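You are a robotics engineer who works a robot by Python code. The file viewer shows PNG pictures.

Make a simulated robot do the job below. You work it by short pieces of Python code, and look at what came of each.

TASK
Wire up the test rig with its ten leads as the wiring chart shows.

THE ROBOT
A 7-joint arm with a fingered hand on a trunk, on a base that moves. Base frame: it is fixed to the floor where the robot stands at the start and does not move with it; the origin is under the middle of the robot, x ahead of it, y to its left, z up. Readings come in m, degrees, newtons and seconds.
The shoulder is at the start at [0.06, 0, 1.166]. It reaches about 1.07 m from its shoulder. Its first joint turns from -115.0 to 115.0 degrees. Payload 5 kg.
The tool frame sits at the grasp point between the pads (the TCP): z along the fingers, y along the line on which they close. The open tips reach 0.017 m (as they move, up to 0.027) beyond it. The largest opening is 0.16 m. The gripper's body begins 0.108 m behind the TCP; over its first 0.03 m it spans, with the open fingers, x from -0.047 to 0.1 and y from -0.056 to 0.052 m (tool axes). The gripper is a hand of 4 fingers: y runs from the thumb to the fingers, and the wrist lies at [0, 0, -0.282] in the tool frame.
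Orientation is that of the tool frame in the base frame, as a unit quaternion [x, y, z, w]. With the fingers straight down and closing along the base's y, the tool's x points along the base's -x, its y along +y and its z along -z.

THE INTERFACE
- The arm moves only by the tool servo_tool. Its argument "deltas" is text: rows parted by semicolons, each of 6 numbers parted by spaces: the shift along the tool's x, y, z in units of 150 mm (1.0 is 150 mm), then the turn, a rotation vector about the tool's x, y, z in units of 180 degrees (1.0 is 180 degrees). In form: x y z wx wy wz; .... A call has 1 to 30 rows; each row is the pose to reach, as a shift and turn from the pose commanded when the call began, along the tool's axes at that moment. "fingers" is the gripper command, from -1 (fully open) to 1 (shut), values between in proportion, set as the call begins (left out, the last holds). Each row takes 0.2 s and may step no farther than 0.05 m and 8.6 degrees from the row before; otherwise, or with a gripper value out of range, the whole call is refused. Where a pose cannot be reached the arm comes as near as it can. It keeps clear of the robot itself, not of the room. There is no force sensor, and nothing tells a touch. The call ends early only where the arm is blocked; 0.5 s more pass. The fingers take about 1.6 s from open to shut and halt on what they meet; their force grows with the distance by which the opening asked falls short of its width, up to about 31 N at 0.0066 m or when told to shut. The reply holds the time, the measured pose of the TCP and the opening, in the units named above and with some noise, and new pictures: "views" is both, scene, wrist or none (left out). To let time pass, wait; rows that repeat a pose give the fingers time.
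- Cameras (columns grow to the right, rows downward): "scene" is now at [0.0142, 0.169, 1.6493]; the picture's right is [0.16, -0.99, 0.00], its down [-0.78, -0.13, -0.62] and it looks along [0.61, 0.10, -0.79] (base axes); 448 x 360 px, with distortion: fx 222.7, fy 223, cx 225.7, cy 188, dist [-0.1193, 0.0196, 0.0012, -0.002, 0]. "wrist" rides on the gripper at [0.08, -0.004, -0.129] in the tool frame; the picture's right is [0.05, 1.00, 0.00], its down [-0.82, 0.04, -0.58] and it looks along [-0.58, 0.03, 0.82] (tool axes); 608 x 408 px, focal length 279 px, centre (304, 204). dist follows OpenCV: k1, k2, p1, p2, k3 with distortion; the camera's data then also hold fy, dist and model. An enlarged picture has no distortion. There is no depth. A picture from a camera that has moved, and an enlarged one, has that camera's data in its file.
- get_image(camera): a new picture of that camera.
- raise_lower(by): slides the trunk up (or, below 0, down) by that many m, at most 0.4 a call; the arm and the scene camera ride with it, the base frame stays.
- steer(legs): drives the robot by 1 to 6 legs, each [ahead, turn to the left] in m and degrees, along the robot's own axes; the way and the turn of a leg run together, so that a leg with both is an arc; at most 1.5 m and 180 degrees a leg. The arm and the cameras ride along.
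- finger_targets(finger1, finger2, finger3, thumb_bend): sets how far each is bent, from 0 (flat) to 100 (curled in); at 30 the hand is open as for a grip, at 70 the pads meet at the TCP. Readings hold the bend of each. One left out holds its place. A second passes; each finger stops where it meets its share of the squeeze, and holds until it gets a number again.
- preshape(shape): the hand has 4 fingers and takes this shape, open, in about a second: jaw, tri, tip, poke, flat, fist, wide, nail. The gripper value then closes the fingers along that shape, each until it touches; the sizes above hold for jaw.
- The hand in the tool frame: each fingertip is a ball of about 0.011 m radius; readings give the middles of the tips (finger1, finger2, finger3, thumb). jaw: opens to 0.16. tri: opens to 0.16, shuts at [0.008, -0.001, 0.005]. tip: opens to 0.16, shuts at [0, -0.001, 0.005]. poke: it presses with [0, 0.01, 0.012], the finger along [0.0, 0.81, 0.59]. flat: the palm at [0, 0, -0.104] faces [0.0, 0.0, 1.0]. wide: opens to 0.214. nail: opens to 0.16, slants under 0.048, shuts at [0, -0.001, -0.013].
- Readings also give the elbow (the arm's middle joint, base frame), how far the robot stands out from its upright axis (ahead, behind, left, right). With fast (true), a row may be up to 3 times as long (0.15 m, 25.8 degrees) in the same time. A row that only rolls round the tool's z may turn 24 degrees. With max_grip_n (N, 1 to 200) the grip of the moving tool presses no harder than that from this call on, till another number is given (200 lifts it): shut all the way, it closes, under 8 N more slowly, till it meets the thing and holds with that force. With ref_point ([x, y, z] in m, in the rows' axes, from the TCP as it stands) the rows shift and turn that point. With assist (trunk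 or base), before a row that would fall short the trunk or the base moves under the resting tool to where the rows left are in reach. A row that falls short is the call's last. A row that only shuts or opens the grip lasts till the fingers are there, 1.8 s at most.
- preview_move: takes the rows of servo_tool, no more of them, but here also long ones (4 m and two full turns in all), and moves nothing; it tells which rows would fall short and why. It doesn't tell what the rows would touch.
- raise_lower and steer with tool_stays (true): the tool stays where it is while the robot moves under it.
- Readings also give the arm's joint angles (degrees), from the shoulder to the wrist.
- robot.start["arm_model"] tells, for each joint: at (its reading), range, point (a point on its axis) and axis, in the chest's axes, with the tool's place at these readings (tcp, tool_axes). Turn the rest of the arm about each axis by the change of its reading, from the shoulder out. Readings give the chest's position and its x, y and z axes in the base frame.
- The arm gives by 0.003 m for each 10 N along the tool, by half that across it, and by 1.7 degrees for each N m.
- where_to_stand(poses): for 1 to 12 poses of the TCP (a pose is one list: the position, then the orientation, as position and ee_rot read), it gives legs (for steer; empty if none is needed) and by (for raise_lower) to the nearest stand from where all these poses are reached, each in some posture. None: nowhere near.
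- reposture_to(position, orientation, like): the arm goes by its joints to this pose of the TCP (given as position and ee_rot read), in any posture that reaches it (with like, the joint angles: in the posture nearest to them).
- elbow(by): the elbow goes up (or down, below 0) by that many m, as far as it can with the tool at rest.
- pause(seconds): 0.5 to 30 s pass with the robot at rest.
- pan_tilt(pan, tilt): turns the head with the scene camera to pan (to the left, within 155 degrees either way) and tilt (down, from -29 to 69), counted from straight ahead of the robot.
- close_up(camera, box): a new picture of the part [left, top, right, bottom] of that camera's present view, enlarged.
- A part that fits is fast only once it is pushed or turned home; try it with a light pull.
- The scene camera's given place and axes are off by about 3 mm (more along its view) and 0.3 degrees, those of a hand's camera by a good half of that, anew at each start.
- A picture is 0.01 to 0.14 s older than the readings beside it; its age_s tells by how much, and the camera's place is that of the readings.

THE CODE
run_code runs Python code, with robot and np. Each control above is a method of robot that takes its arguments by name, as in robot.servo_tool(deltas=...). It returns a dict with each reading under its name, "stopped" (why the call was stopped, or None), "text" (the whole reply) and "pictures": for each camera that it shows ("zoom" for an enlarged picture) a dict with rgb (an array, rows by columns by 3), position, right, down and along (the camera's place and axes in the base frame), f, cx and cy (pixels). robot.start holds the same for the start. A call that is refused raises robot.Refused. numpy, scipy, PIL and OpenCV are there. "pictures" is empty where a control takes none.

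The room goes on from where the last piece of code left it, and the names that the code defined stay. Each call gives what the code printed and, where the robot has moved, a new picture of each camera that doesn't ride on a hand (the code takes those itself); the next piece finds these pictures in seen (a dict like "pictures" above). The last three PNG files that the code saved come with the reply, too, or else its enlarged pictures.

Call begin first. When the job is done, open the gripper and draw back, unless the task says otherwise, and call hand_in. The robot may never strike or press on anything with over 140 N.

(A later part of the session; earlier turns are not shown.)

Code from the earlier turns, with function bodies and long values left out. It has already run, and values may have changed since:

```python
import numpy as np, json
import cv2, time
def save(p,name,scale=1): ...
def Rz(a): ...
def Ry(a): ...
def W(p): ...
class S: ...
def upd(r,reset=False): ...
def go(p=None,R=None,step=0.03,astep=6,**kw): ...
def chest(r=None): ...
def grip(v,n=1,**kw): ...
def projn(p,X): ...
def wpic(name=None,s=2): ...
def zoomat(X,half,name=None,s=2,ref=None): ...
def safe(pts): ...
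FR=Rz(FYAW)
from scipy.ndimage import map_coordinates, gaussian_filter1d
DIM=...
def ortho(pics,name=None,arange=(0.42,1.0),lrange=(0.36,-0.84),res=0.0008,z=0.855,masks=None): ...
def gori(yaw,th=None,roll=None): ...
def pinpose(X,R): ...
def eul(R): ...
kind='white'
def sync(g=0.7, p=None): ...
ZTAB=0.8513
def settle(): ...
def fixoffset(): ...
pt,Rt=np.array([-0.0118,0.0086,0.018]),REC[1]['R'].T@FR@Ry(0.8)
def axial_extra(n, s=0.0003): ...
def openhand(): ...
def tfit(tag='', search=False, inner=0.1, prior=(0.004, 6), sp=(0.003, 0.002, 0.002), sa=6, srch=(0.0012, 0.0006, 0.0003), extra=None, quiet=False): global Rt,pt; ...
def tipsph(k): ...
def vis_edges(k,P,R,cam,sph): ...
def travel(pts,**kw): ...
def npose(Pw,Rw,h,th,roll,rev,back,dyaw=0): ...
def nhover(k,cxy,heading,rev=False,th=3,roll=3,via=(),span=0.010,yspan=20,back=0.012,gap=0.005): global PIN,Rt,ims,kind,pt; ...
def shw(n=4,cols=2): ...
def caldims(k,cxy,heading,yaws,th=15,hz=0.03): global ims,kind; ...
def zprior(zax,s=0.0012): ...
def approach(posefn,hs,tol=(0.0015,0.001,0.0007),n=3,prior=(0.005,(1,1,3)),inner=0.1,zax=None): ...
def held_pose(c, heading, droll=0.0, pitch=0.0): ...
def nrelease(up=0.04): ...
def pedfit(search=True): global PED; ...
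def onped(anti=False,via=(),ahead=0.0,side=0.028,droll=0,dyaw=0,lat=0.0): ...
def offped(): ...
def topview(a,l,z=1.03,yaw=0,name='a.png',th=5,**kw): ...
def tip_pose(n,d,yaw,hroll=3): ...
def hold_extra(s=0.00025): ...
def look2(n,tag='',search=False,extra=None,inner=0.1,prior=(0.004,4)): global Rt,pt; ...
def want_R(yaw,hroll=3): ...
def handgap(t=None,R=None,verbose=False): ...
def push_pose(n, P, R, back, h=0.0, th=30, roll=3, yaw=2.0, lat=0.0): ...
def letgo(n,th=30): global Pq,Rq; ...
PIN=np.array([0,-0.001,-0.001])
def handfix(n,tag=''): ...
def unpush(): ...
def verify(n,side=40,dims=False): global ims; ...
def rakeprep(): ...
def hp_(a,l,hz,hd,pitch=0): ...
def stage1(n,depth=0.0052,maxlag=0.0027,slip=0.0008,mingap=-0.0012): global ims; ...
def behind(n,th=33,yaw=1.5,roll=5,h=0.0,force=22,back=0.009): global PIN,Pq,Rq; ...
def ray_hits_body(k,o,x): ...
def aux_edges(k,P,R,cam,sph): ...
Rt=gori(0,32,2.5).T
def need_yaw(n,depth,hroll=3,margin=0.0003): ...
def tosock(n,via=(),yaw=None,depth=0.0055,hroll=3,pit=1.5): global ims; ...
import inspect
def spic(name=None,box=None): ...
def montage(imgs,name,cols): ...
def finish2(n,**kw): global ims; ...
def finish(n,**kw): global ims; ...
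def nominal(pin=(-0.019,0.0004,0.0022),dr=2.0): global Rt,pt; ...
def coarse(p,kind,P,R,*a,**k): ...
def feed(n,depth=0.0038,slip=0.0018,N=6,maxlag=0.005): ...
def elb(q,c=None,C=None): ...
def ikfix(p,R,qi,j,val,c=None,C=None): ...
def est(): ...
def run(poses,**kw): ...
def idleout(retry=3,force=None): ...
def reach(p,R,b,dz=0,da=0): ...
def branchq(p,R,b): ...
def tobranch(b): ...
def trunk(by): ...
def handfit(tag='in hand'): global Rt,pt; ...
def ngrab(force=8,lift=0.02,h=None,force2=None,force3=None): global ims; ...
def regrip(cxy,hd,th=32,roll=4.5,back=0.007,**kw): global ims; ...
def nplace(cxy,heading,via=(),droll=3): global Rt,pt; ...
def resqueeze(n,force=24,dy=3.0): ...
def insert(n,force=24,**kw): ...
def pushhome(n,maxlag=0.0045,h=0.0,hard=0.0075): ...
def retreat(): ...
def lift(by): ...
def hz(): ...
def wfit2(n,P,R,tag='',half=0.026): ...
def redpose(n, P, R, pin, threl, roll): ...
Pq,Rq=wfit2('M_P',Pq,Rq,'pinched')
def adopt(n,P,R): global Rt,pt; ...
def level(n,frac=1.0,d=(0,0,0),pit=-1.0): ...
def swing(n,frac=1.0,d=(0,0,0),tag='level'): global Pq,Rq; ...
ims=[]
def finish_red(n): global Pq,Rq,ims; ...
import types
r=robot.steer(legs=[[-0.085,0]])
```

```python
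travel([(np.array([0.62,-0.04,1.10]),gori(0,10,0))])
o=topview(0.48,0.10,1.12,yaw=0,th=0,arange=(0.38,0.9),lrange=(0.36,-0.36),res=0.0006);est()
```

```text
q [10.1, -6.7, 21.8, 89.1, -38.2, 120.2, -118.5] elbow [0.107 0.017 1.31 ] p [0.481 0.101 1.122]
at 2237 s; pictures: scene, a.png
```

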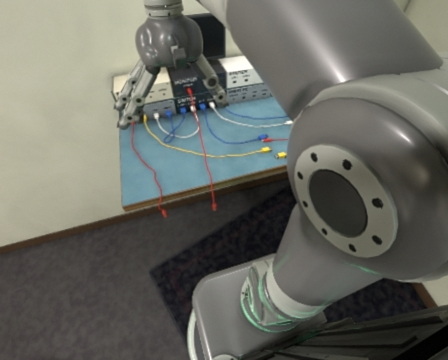

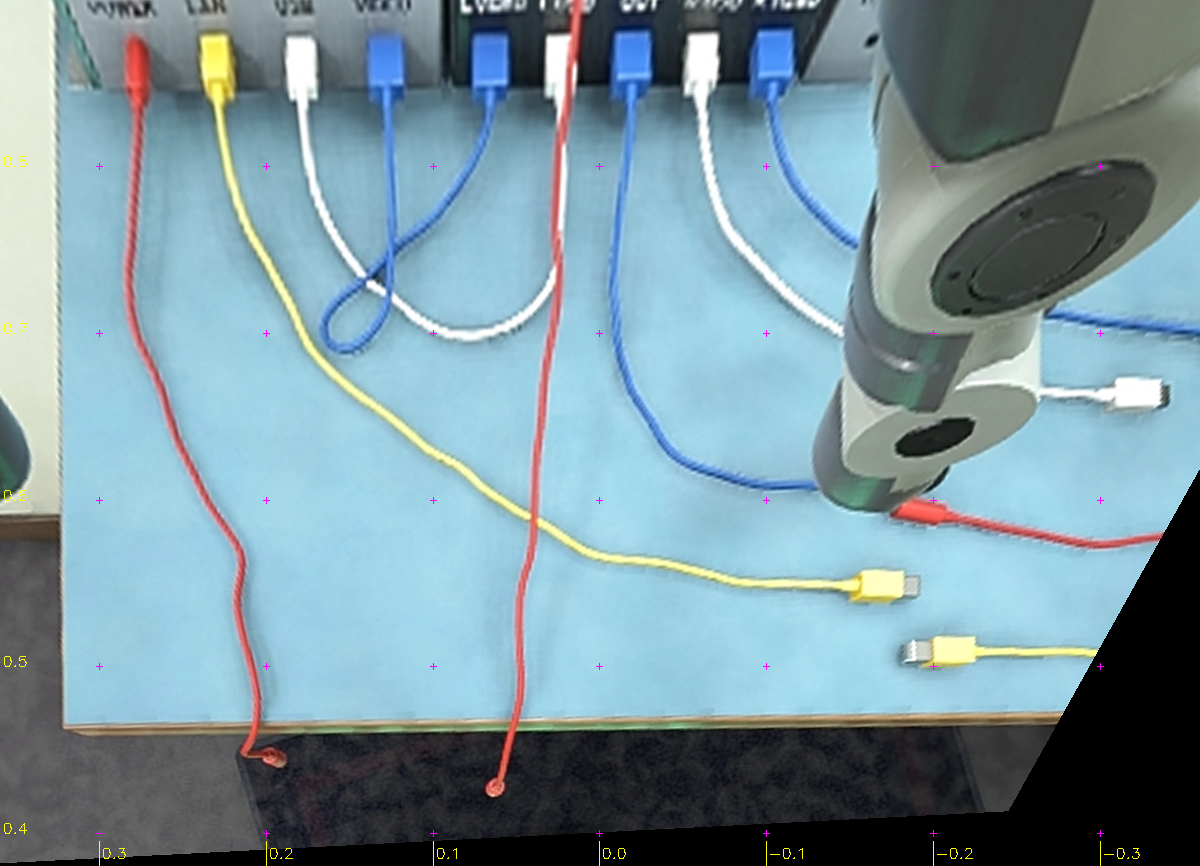

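```python
def cablehover(xy,yaw,z=0.90,roll=12,th=0):
    global PIN
    PIN=np.array([0,-0.001,0.0055])
    if S.last['shape']!='tip': upd(robot.preshape(shape='tip'))
    tg=pinpose(np.array([*xy,z]),gori(yaw,th,roll));return tg
tg=cablehover((0.449,0.207),-180)
pts=[(np.array([0.55,0.12,1.10]),gori(-70,0,3)),(np.array([0.52,0.17,1.06]),gori(-140,0,8)),tg]
travel(pts,fingers=0.55,max_grip_n=200);settle();sync(0.8);est();print(S.last['fingertips'],S.last['bend'])
w=wpic();S.w1=w;im=w['rgb'].copy()
def mark(im,w,X,col=(255,255,0)):
    u=projn(w,np.array(X,float));cv2.drawMarker(im,(int(u[0]),int(u[1])),col,0,14,1)
for X in ([0.465,0.207,ZTAB],[0.449,0.207,0.847]): mark(im,w,X)
save(im,'a.png')
```

```text
q [-3.2, 2.9, 35.5, 113.0, -36.5, 86.4, 107.9] elbow [0.16  0.025 1.307] p [0.447 0.207 0.904]
[[0.0297, 0.124, -0.0149], [-0.0003, 0.028, 0.0074], [-0.0298, 0.1247, -0.0149], [0.0001, -0.0305, 0.0038]] [2.0, 61.0, 1.0, 61.0]
at 2247 s; pictures: scene, a.png
```

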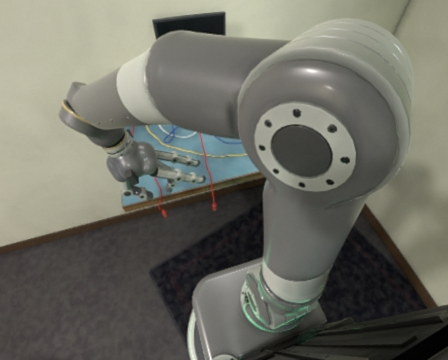

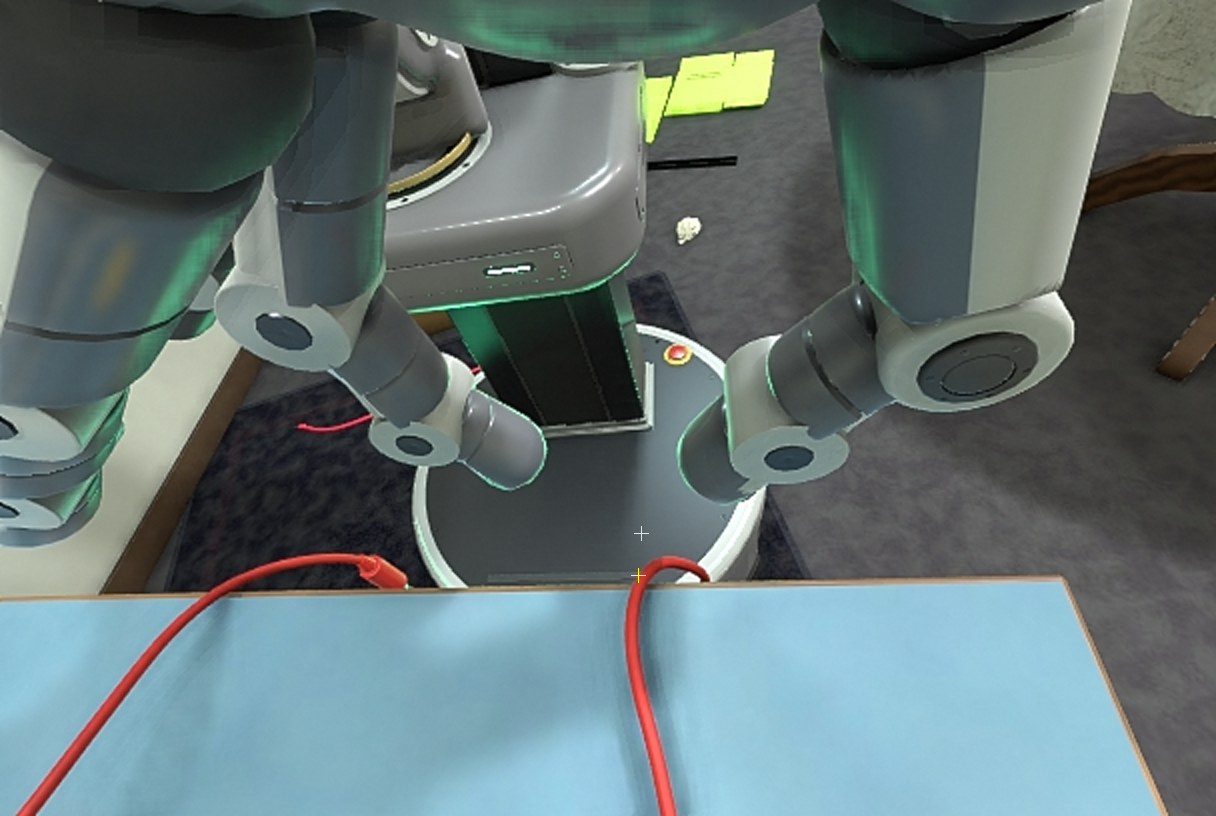

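```python
travel([(np.array([0.47,0.13,0.93]),gori(-180,0,12))]);settle();sync(0.8);w2=wpic();S.w2=w2
def redmask(w):
    im=w['rgb'].astype(int);return ((im[...,0]-np.maximum(im[...,1],im[...,2]))>50).astype(np.uint8)
def cable3d(views,avals,lr,zr):
    dts=[cv2.distanceTransform(redmask(v),cv2.DIST_L2,3) for v in views];out=[]
    for a in avals:
        L,Z=np.meshgrid(np.arange(*lr,0.0005),np.arange(*zr,0.0005));X=np.stack([np.full(L.size,a),L.ravel(),Z.ravel()],1);sc=np.full(len(X),1e9)
        for v,d in zip(views,dts):
            u=projn(v,X);dep=(X-v['position'])@v['along'];sc=np.minimum(sc,map_coordinates(d,[u[:,1],u[:,0]],order=1)*dep/v['f'])
        i=sc.argmax();out.append((X[i],sc[i]));print((X[i]*1e3).round(1),round(sc[i]*1e3,1))
    return out
o=cable3d([S.w1,w2],[0.53,0.51,0.50,0.49,0.48,0.47,0.46,0.45,0.445],(0.18,0.25),(0.79,0.88));save(w2['rgb'],'a.png')
```

```text
[530. 180. 790.] 0.0
[510.  212.5 859.5] 1.7
[500.  209.5 860.5] 1.9
[490.  207.5 861. ] 1.7
[480.  206.5 859.5] 1.7
[470.  208.  856.5] 2.1
[460. 212. 847.] 2.0
[450.  218.  822.5] 2.0
[445. 221. 804.] 1.9
at 2251 s; pictures: scene, a.png
```

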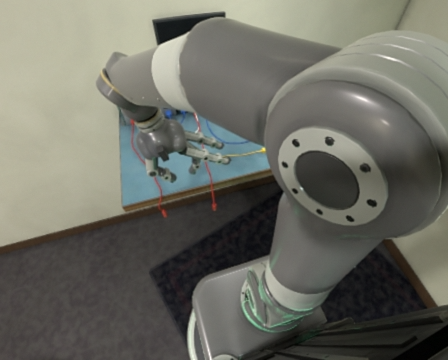

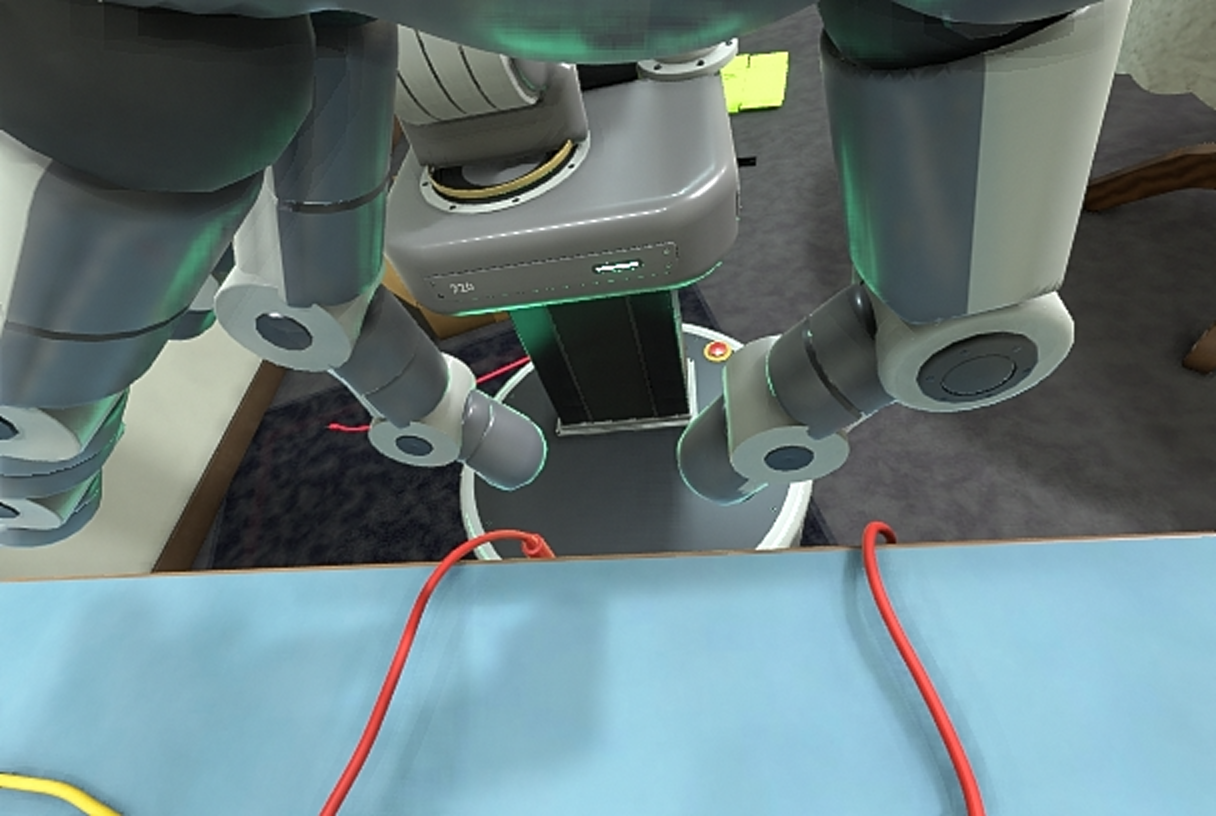

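```python
R=gori(-180,-12,12);X=np.array([0.4495,0.2185,0.8225])
travel([pinpose(X+[-0.01,-0.004,0.10],R),pinpose(X+[-0.005,-0.002,0.04],R)]);sync(0.8);go(*pinpose(X,R),step=0.008);settle();est()
w=wpic();a1=w['rgb'].copy();mark(a1,w,X)
grip(1.0,2,max_grip_n=10);print(S.last['gripper_width'],S.last['fingertips'],S.last['bend']);a2=wpic()['rgb']
montage([a1[200:700,300:900],a2[200:700,300:900]],'a.png',2)
```

```text
q [0.5, 3.9, 46.0, 125.5, -41.6, 63.8, 132.3] elbow [0.164 0.031 1.303] p [0.448 0.219 0.828]
0.0001 [[0.0304, 0.1231, -0.014], [-0.0005, 0.0068, 0.0081], [-0.0298, 0.124, -0.0139], [0.0008, -0.0137, 0.0062]] [3.0, 71.0, 1.0, 70.0]
at 2257 s; pictures: scene, a.png
```

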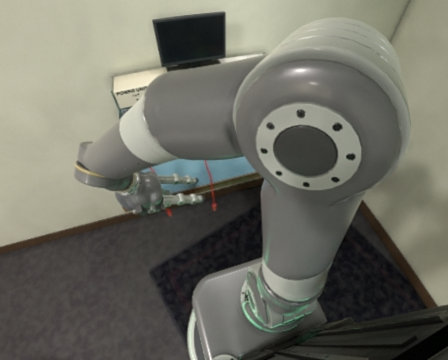

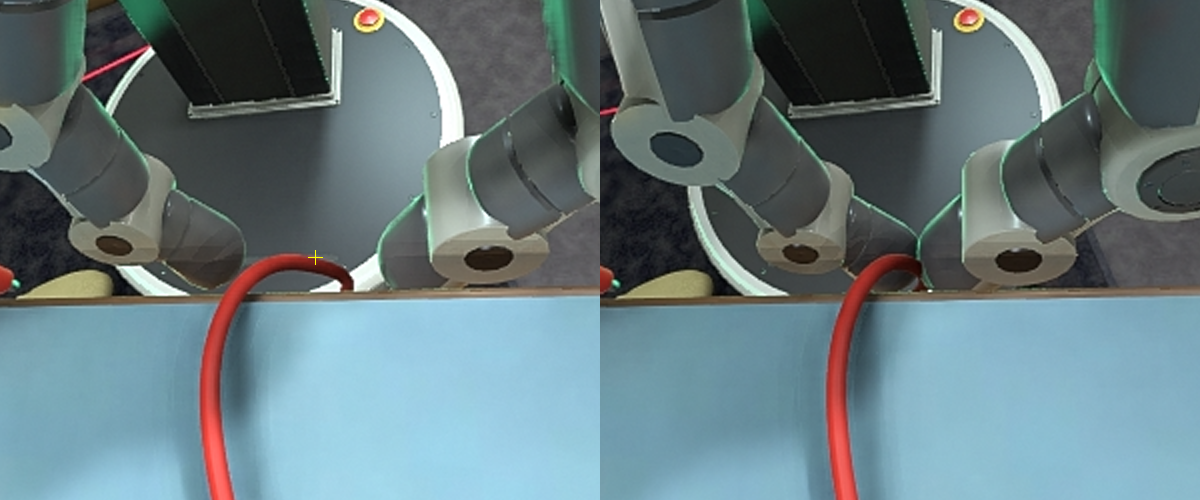

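```python
z1=zoomat(S.p+S.R@PIN,0.025,s=1)['rgb']
go(S.p+[0,0,0.025],step=0.008);settle();z2=zoomat(S.p+S.R@PIN,0.025,s=1)['rgb'];print(S.last['gripper_width'],S.last['fingertips'][1::2])
montage([z1,z2],'a.png',2)
```

```text
0.0001 [[0.0012, 0.0057, 0.0074], [0.0001, -0.0127, 0.0039]]
at 2262 s; pictures: scene, a.png
```

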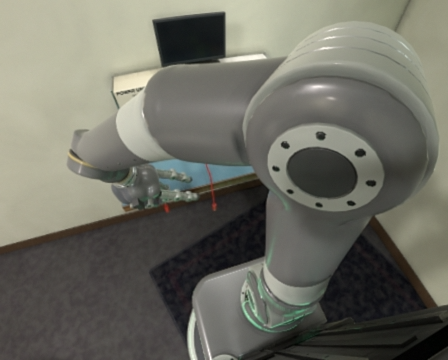

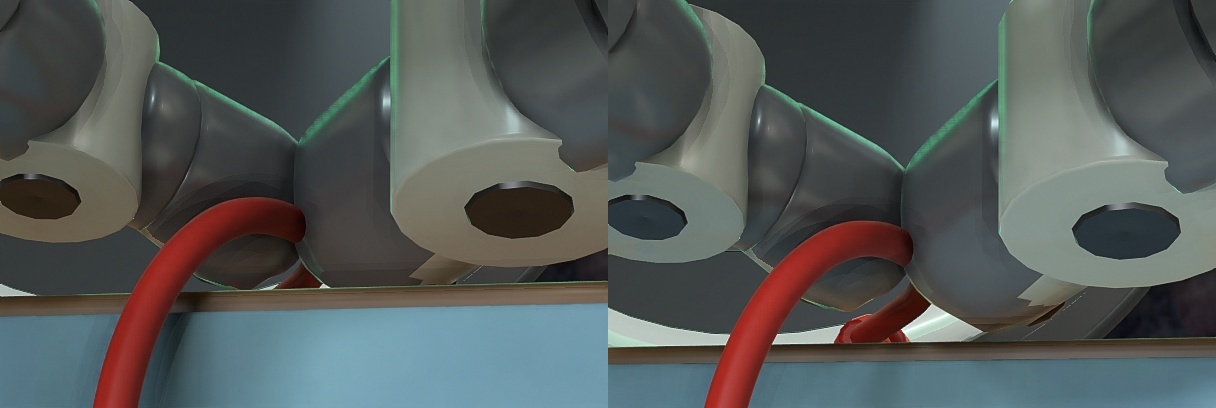

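```python
def cp(a,l,z,yaw,th=0,roll=8): return pinpose(np.array([a,l,z]),gori(yaw,th,roll))
travel([cp(0.462,0.215,0.90,-180,-8,12),cp(0.49,0.21,0.975,-175,-4,10)],step=0.012,astep=3);a1=wpic()['rgb']
travel([cp(0.53,0.10,0.975,-150),cp(0.558,0.025,0.965,-130)],step=0.012,astep=4);upd(robot.pause(seconds=1.5));est();a2=wpic()['rgb']
montage([a1[::2,::2],a2[::2,::2],spic(box=[100,90,340,282])],'a.png',2)
```

```text
q [17.3, -1.6, 22.8, 106.8, -28.8, 81.9, 24.0] elbow [0.138 0.007 1.311] p [0.558 0.025 0.971]
at 2273 s; pictures: scene, a.png
```

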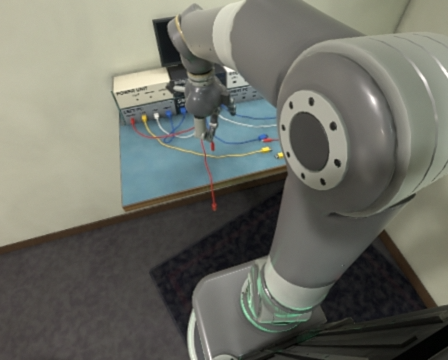

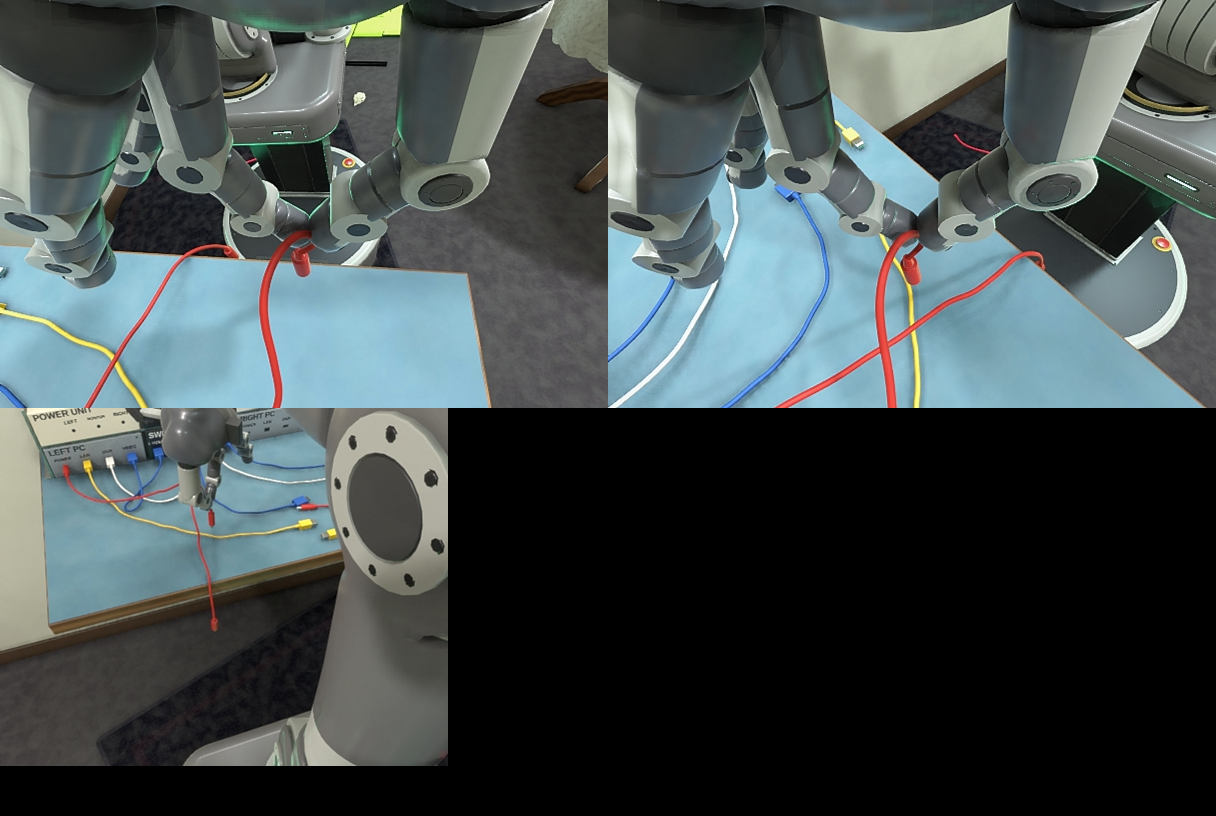

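```python
travel([cp(0.546,0.008,0.935,-125),cp(0.546,0.010,0.915,-125)],step=0.008,astep=3);a1=wpic()['rgb']
travel([cp(0.552,0.028,0.893,-120),cp(0.558,0.045,0.878,-120)],step=0.006,astep=3);a2=wpic()['rgb']
montage([a1[200:700,300:900],a2[200:700,300:900]],'a.png',2)
```

```text
at 2278 s; pictures: scene, a.png
```

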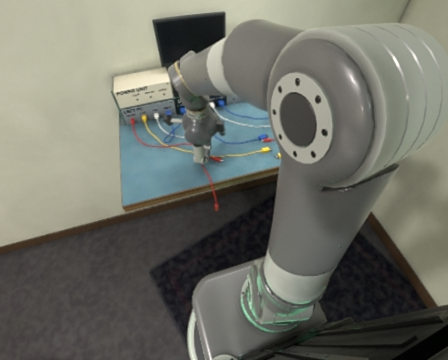

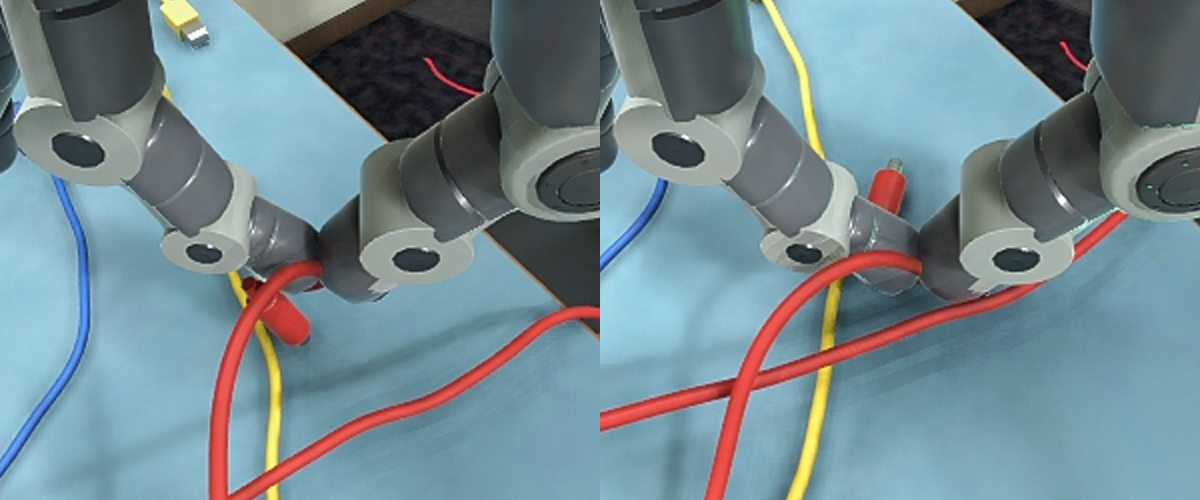

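```python
grip(0.70,2,max_grip_n=200);go(S.p+[0,0,0.06],step=0.012);upd(robot.pause(seconds=1))
upd(robot.preshape(shape='nail'));travel([(np.array([0.54,0.08,1.03]),gori(-110,5,0))]);settle();sync(0.8)
w=wpic();o=ortho([w],'a.png',arange=(0.42,0.72),lrange=(0.22,-0.22),res=0.0004,z=ZTAB+0.005)
```

```text
at 2285 s; pictures: scene, a.png
```

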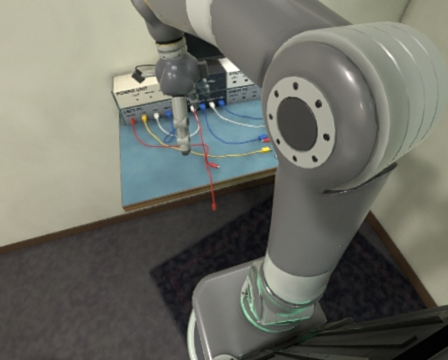

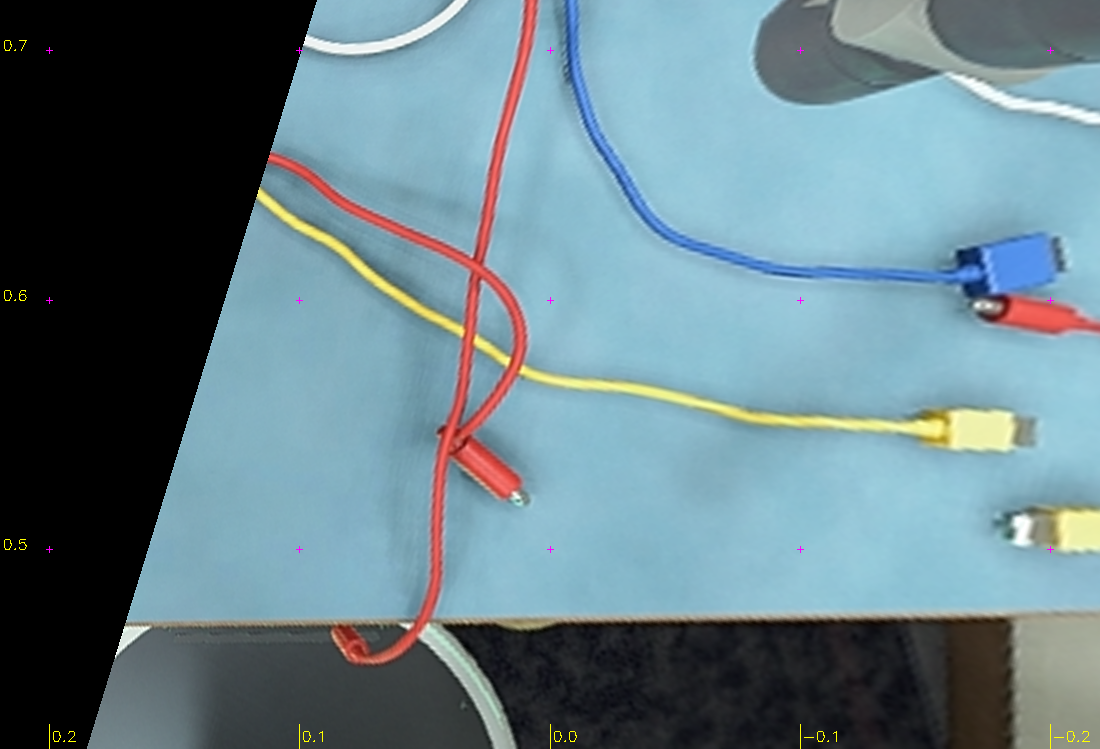

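```python
upd(robot.preshape(shape='tip'));PIN=np.array([0,-0.001,0.0055])
travel([cp(0.47,0.0,0.94,-180,0,12)],fingers=0.55,max_grip_n=200);settle();sync(0.8);w1=wpic()
travel([cp(0.46,0.10,0.93,-180,0,12)]);settle();sync(0.8);w2=wpic();est()
o=cable3d([w1,w2],[0.49,0.48,0.47,0.46,0.455,0.45,0.445,0.44],(0.02,0.10),(0.79,0.88));montage([w1['rgb'][300:800,300:900],w2['rgb'][300:800,300:900]],'a.png',2)
```

```text
q [16.4, -7.0, 37.7, 116.6, -32.5, 87.2, 88.1] elbow [0.107 0.027 1.308] p [0.46  0.102 0.934]
[490.   49.5 866.5] 1.8
[480.   50.5 863. ] 1.8
[470.   50.5 853.5] 2.0
[460.   49.5 841. ] 2.3
[455.   49.5 834. ] 2.3
[450.   51.  826.5] 1.7
[445.   60.5 790. ] 2.0
[440.   58.5 793.5] 4.0
at 2293 s; pictures: scene, a.png
```

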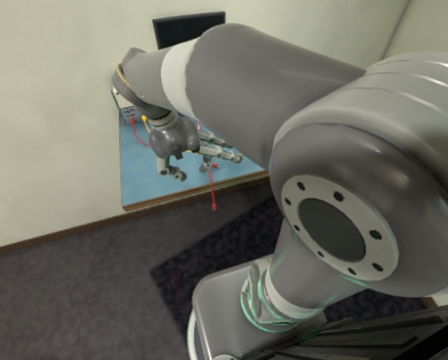

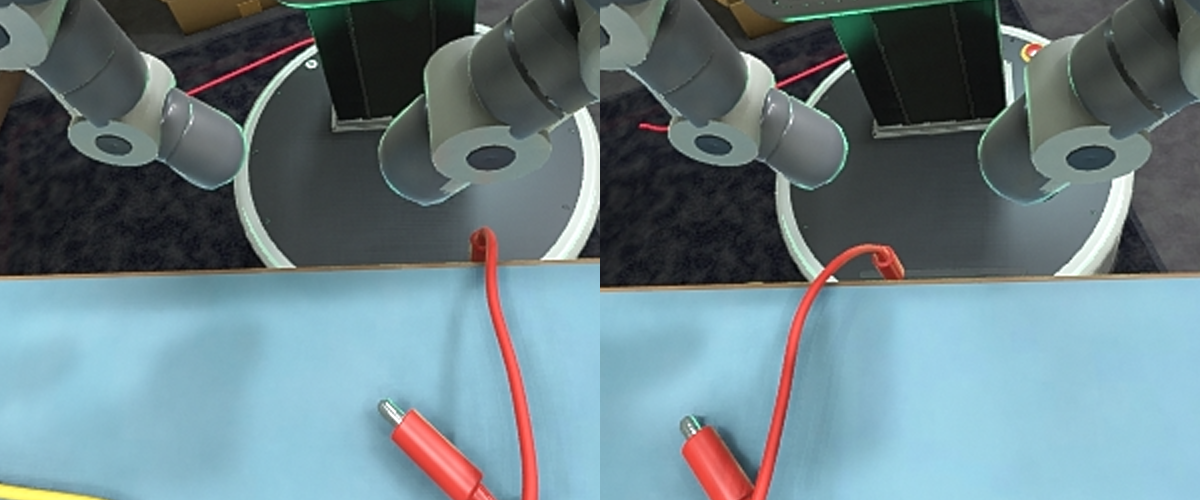

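```python
R=gori(-180,-10,12);X=np.array([0.4482,0.0518,0.8235])
travel([pinpose(X+[-0.005,0,0.09],R),pinpose(X+[-0.003,0,0.04],R)]);sync(0.8);travel([pinpose(X,R)],step=0.008);settle();est()
grip(1.0,2,max_grip_n=10);print(S.last['fingertips'][1::2]);z1=zoomat(S.p+S.R@PIN,0.025,s=1)['rgb']
go(S.p+[0,0,0.025],step=0.008);settle();z2=zoomat(S.p+S.R@PIN,0.025,s=1)['rgb'];montage([z1,z2],'a.png',2)
```

```text
q [-31.5, -9.6, -10.4, 138.0, -37.1, 56.5, 109.9] elbow [ 0.096 -0.02   1.31 ] p [0.447 0.052 0.829]
[[-0.0002, 0.0073, 0.0065], [0.0003, -0.0125, 0.0044]]
at 2304 s; pictures: scene, a.png
```

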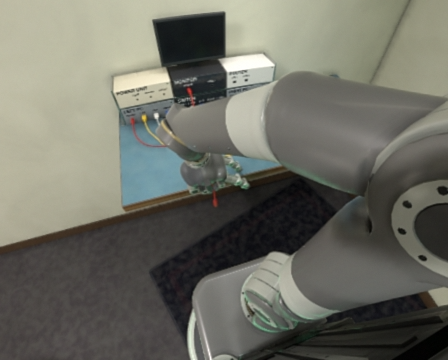

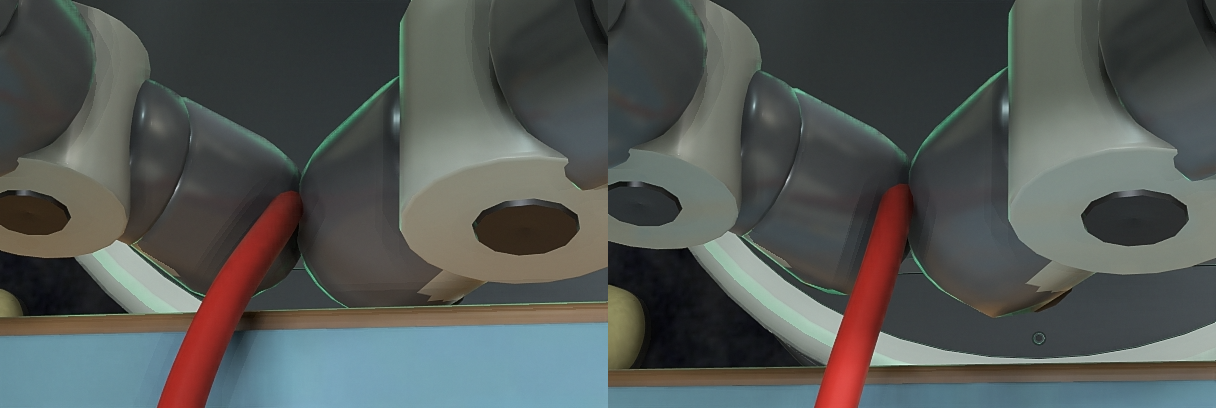

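```python
travel([cp(0.45,0.06,0.90,-180,-8,12),cp(0.475,0.10,0.935,-185,-4,10),cp(0.52,0.17,0.935,-195),cp(0.535,0.225,0.93,-200)],step=0.01,astep=3);upd(robot.pause(seconds=1.5));est();a1=wpic()['rgb']
travel([cp(0.537,0.223,0.912,-200),cp(0.548,0.205,0.892,-200),cp(0.558,0.19,0.877,-200)],step=0.006,astep=3);a2=wpic()['rgb']
grip(0.70,2,max_grip_n=200);go(S.p+[0,0,0.06],step=0.012);upd(robot.pause(seconds=1))
upd(robot.preshape(shape='nail'));travel([(np.array([0.56,0.14,1.05]),gori(-170,5,0))]);settle();sync(0.8)
w=wpic();o=ortho([w],'b.png',arange=(0.42,0.74),lrange=(0.34,-0.12),res=0.0004,z=ZTAB+0.005);montage([a1[::2,::2],a2[::2,::2]],'a.png',2)
```

```text
q [-37.0, 12.5, -7.8, 94.8, -31.8, 94.4, 112.2] elbow [0.215 0.07  1.288] p [0.535 0.225 0.936]
at 2323 s; pictures: scene, b.png, a.png
```

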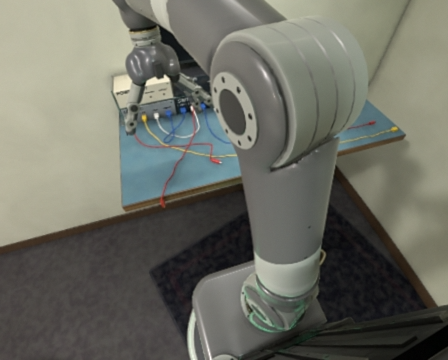

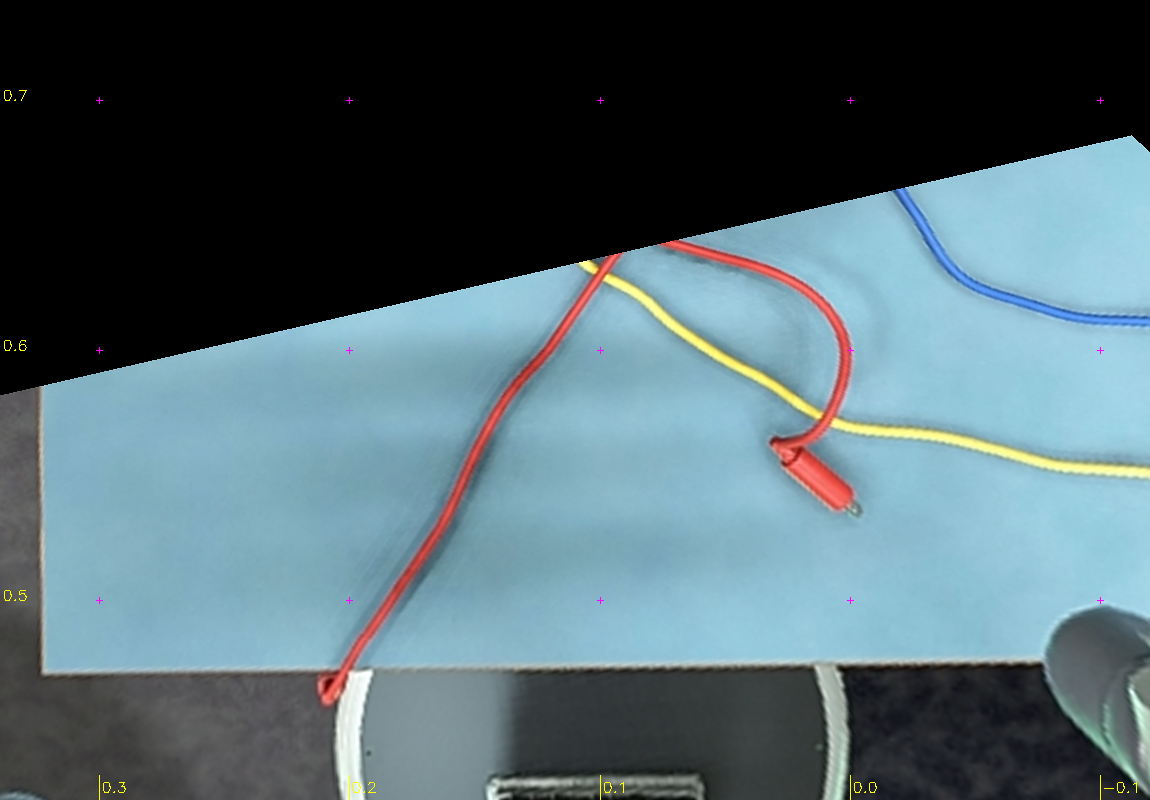

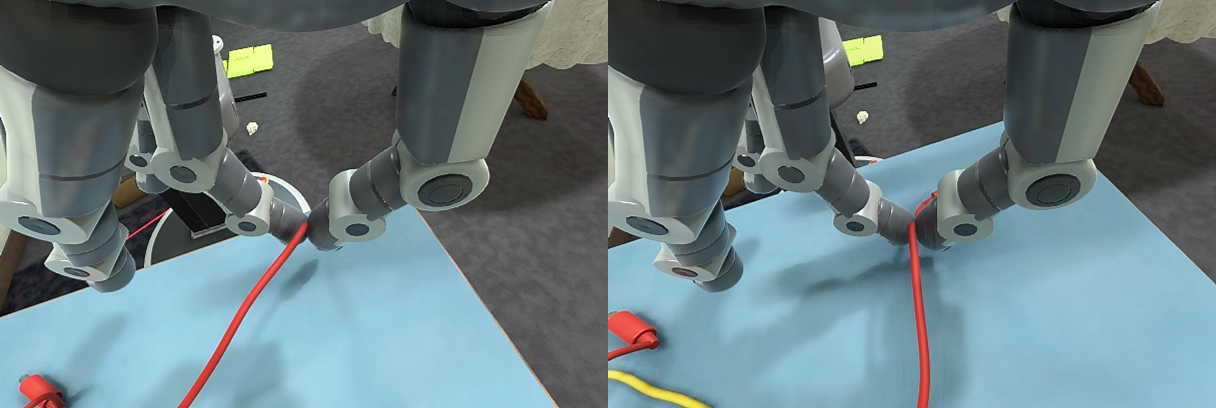

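```python
nhover('red',(0.547,0.012),-131,th=17,roll=1.5,back=0.012,gap=0.003);est();shw(1,1)
```

```text
seen at [0.5498 0.0143 0.8579] ypr [-130.5    2.1   -0. ] PIN [-11.9  -1.3  33.8] f [-16.1  11.2  46.8] th [-16.4 -20.8  46.6] inl 88/99 sd 0.4
q [-17.6, 12.5, -10.3, 103.7, -37.1, 90.9, 25.6] elbow [0.229 0.03  1.29 ] p [0.548 0.012 0.891]
at 2327 s; pictures: scene, a.png
```

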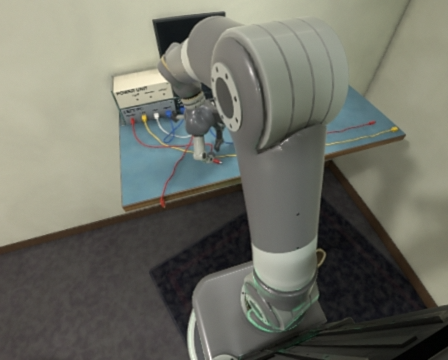

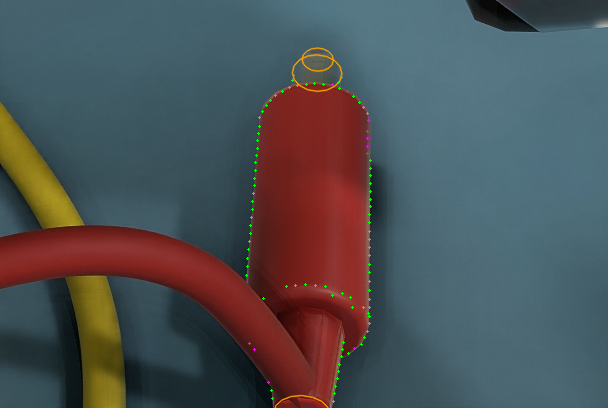

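```python
S.np['back']=0.0175;S.np['th']=8
ngrab(force=5,h=-0.0047,force2=10,lift=0.012);g=ims[-1]
c=S.p+S.R@(pt-Rt@[DIM[kind]['L']/2,0,0]);hd=eul(S.R@Rt)[0];be=c[:2]-0.0235*np.array([np.cos(np.radians(hd)),np.sin(np.radians(hd))])
def about(h): return be+0.0235*np.array([np.cos(np.radians(h)),np.sin(np.radians(h))])
P,R=nplace(about(-228),-228,via=[(*about(h),ZTAB+0.022,h) for h in (-160,-190)],droll=1);cB=P-R@[DIM[kind]['L']/2,0,0];hB=eul(R)[0];est()
montage([g,ims[-1]],'a.png',2)
```

```text
h 4.3 off [-0.7 -0.   0.3] read [ 1.5 -1.   0.6] ypr [-130.4    2.4   -0. ] z 6.9 inl 96/98
h -4.7 off [-0.6 -0.4  0.7] read [2.4 0.7 0.4] ypr [-130.3    2.6   -0. ] z 6.0 inl 96/97
h -4.7 off [ 1.1  0.3 -0.3] read [ 1.5 -1.1  0. ] ypr [-130.2    2.6   -0. ] z 5.9 inl 86/92
shut 0.0036 [[0.0, 0.0117, -0.0101], [-0.0004, -0.016, -0.0135]]
lifted at [0.5497 0.0135 0.8674] ypr [-129.8   -2.6   -0. ] PIN [-8.9 -0.1 -3.5] f [-9.7 12.2  5.8] th [ -9.9 -15.6   8.6] inl 59/61 sd 0.4
[2.0, 74.0, 2.0, 60.0] [[0.0, 0.0117, -0.0101], [-0.0004, -0.016, -0.0135]]
carried at [0.5486 0.0502 0.8765] ypr [131.5  -3.8   1.1] PIN [-10.5  -0.1  -2. ] f [-10.7  12.2   7.5] th [-10.6 -15.6  10.2] inl 70/72 sd 0.3
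laid at [0.5464 0.0478 0.8576] ypr [130.9   0.4   0.2] PIN [-11.6  -2.5  38.7] f [-11.8  20.3  50.2] th [-10.9 -28.7  50.8] inl 118/119 sd 0.3
q [-21.3, 6.5, -16.3, 108.8, -20.9, 80.2, 120.2] elbow [0.193 0.019 1.304] p [0.546 0.051 0.895]
at 2348 s; pictures: scene, a.png
```

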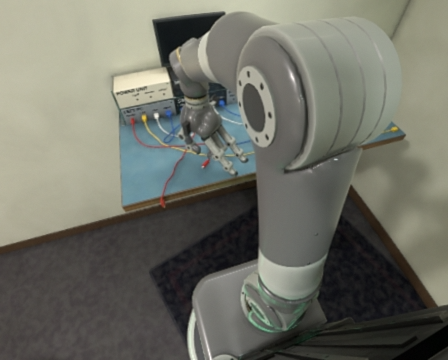

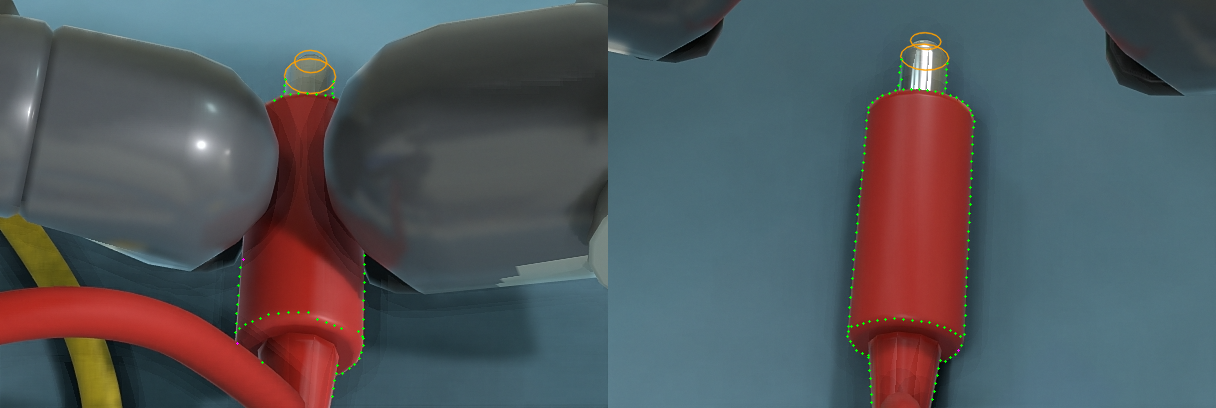

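```python
nhover('red',cB[:2],hB-360,th=16,roll=1.5,back=0.0075)
ngrab(force=5,h=-0.0042,force2=15,force3=20);g=ims[-1]
travel([hp_(0.55,0.07,0.07,-220),hp_(0.55,0.15,0.13,-160),hp_(0.56,0.23,0.14,-90),hp_(0.60,0.26,0.15,-30),hp_(0.68,0.25,0.15,0)],step=0.015,astep=5);est()
tfit('carried',search=True);S.pit=1.0
for hr in (2,10,30,35):
    p,R=tip_pose('PU_L',(0.005,0,0),1.0,hr);print(hr,round(handgap(p,R,True)*1e3,1))
montage([g,ims[-1],spic(box=[100,40,340,232])],'a.png',2)
```

```text
seen at [0.5484 0.0479 0.8577] ypr [130.7   0.4  -0. ] PIN [-18.8   0.4  35. ] f [-22.6  18.4  46.4] th [-22.2 -19.9  47.4] inl 104/107 sd 0.4
h 4.8 off [ 1.3  1.2 -0.2] read [ 1.9 -0.9 -0. ] ypr [130.8   0.4  -0. ] z 6.6 inl 94/101
h -4.2 off [ 0.4 -0.7  0.4] read [ 0.3 -1.2 -1. ] ypr [130.8   0.3  -0. ] z 5.2 inl 97/105
shut 0.0032 [[0.0001, 0.011, -0.011], [0.0003, -0.0166, -0.0141]]
lifted at [0.5505 0.0482 0.8763] ypr [131.3  -1.2  -0. ] PIN [-19.6   0.6  -2.4] f [-22.1  12.2   7.6] th [-22.6 -15.3   8.9] inl 36/39 sd 1.7
[1.0, 74.0, 1.0, 86.0] [[0.0001, 0.011, -0.011], [-0.0002, -0.0165, -0.013]]
Traceback (most recent call last):
  File "code265", line 2, in <module>
    ngrab(force=5,h=-0.0042,force2=15,force3=20);g=ims[-1]
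    ~~~~~^^^^^^^^^^^^^^^^^^^^^^^^^^^^^^^^^^^^^^^
  File "code227", line 14, in ngrab
    if S.info['sd']>1.1 or S.info['inl']<0.7*S.info['n']: shw();raise RuntimeError('poor fit in hand')
                                                                ^^^^^^^^^^^^^^^^^^^^^^^^^^^^^^^^^^^^^^
RuntimeError: poor fit in hand
at 2359 s; pictures: scene, a.png
```

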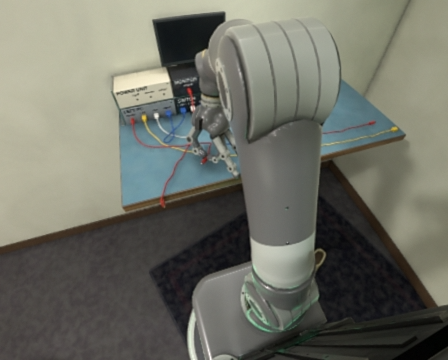

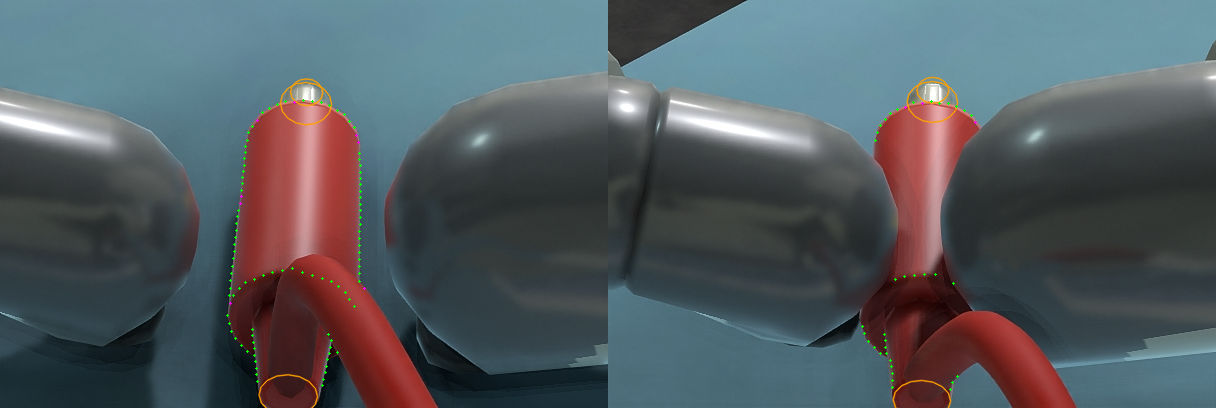

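```python
travel([hp_(0.55,0.07,0.07,-220),hp_(0.55,0.15,0.13,-160),hp_(0.56,0.23,0.14,-90),hp_(0.60,0.26,0.15,-30),hp_(0.68,0.25,0.15,0)],step=0.015,astep=5);est();print(S.last['bend'],S.last['fingertips'])
tfit('carried',search=True);S.pit=1.0
for hr in (2,10,30,35):
    p,R=tip_pose('PU_L',(0.005,0,0),1.0,hr);print(hr,round(handgap(p,R,True)*1e3,1))
montage([ims[-1],spic(box=[100,40,340,232]),S.w['rgb'][::2,::2]],'a.png',2)
```

```text
PREVIEW would fall short: row 4, 5 (row 4: joint 6, 7 at its end (1 is at the shoulder); short by 0.006 m and 32.0 degrees; another posture of the arm reaches the last pose; with assist the robot looks for a place from which the rows are in reach)
Traceback (most recent call last):
  File "code266", line 1, in <module>
    travel([hp_(0.55,0.07,0.07,-220),hp_(0.55,0.15,0.13,-160),hp_(0.56,0.23,0.14,-90),hp_(0.60,0.26,0.15,-30),hp_(0.68,0.25,0.15,0)],step=0.015,astep=5);est();print(S.last['bend'],S.last['fingertips'])
    ~~~~~~^^^^^^^^^^^^^^^^^^^^^^^^^^^^^^^^^^^^^^^^^^^^^^^^^^^^^^^^^^^^^^^^^^^^^^^^^^^^^^^^^^^^^^^^^^^^^^^^^^^^^^^^^^^^^^^^^^^^^^^^^^^^^^^^^^^^^^^^^^^^^^
  File "code139", line 23, in travel
    if not safe(pts): raise RuntimeError('not in reach')
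                      ^^^^^^^^^^^^^^^^^^^^^^^^^^^^^^^^^^
RuntimeError: not in reach
at 2359 s; pictures: scene
```

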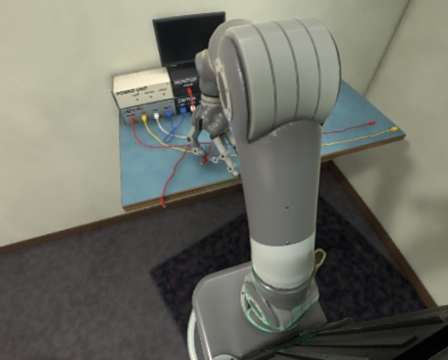

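```python
est()
pts=[hp_(0.56,0.06,0.07,-220),hp_(0.58,0.07,0.13,-160),hp_(0.59,0.08,0.14,-90),hp_(0.59,0.12,0.15,-30),hp_(0.60,0.24,0.15,0),hp_(0.69,0.25,0.15,0)]
print(safe(pts))
q=np.array(S.last['joint angles'])
for p,R in pts:
    q,e=ikfix(p,R,q,2,0);print(q.round(0),round(e,1))
```

```text
q [-16.5, 14.6, -21.1, 104.3, -10.6, 89.5, 103.2] elbow [0.247 0.026 1.283] p [0.553 0.043 0.873]
PREVIEW would fall short: row 4, 5, 6 (row 4: joint 6, 7 at its end (1 is at the shoulder); short by 0.003 m and 10.0 degrees; another posture of the arm reaches the last pose; with assist the robot looks for a place from which the rows are in reach)
False
[ -1.  13.  -0.  97. -21.  98. 100.] 0.0
[-10.  18.   0.  82. -42. 116.  43.] 0.0
[-18.  10.   0.  91. -45. 100.  -9.] 0.0
[-20.   1.   0. 101. -35.  81. -58.] 0.0
[-29.   6.  -0.  94. -29.  78. -79.] 0.0
[-26.  19.  -0.  78. -29.  83. -85.] 0.0
at 2359 s; pictures: scene
```

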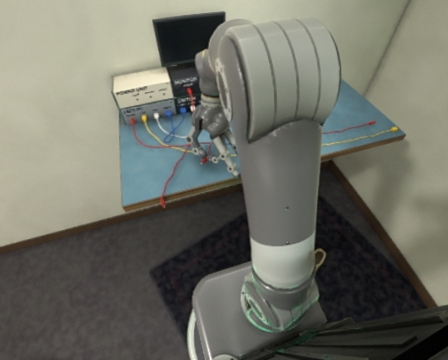

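```python
travel([hp_(0.55,0.07,0.07,-220),hp_(0.56,0.12,0.13,-160),hp_(0.57,0.18,0.14,-100)],step=0.015,astep=5)
travel([hp_(0.59,0.24,0.15,-40),hp_(0.62,0.26,0.15,0),hp_(0.69,0.25,0.15,0)],step=0.015,astep=5);est();print(S.last['bend'],S.last['fingertips'])
tfit('carried',search=True);S.pit=1.0
for hr in (2,10,30,35):
    p,R=tip_pose('PU_L',(0.005,0,0),1.0,hr);print(hr,round(handgap(p,R,True)*1e3,1))
montage([ims[-1],spic(box=[100,40,340,232]),S.w['rgb'][::2,::2]],'a.png',2)
```

```text
q [-16.6, 19.2, 12.0, 78.6, -33.8, 81.8, -81.8] elbow [0.269 0.054 1.275] p [0.684 0.251 0.998]
[1.0, 74.0, 1.0, 86.0] [[0.0297, 0.1269, -0.0159], [0.0001, 0.011, -0.011], [-0.0302, 0.1254, -0.0149], [-0.0002, -0.0165, -0.013]]
carried at [0.6901 0.2501 1.0011] ypr [0.1 0.2 0. ] PIN [-19.7   0.6  -2.2] f [-22.2  12.2   7.7] th [-22.8 -15.4   9. ] inl 50/50 sd 1.3
[1000.  1000.  1000.  1000.  1000.    13.9]
2 13.9
[1000.  1000.  1000.  1000.  1000.    13.9]
10 13.9
[1000.  1000.  1000.  1000.  1000.    13.7]
30 13.7
[1000.  1000.  1000.  1000.  1000.    13.7]
35 13.7
at 2373 s; pictures: scene, a.png
```

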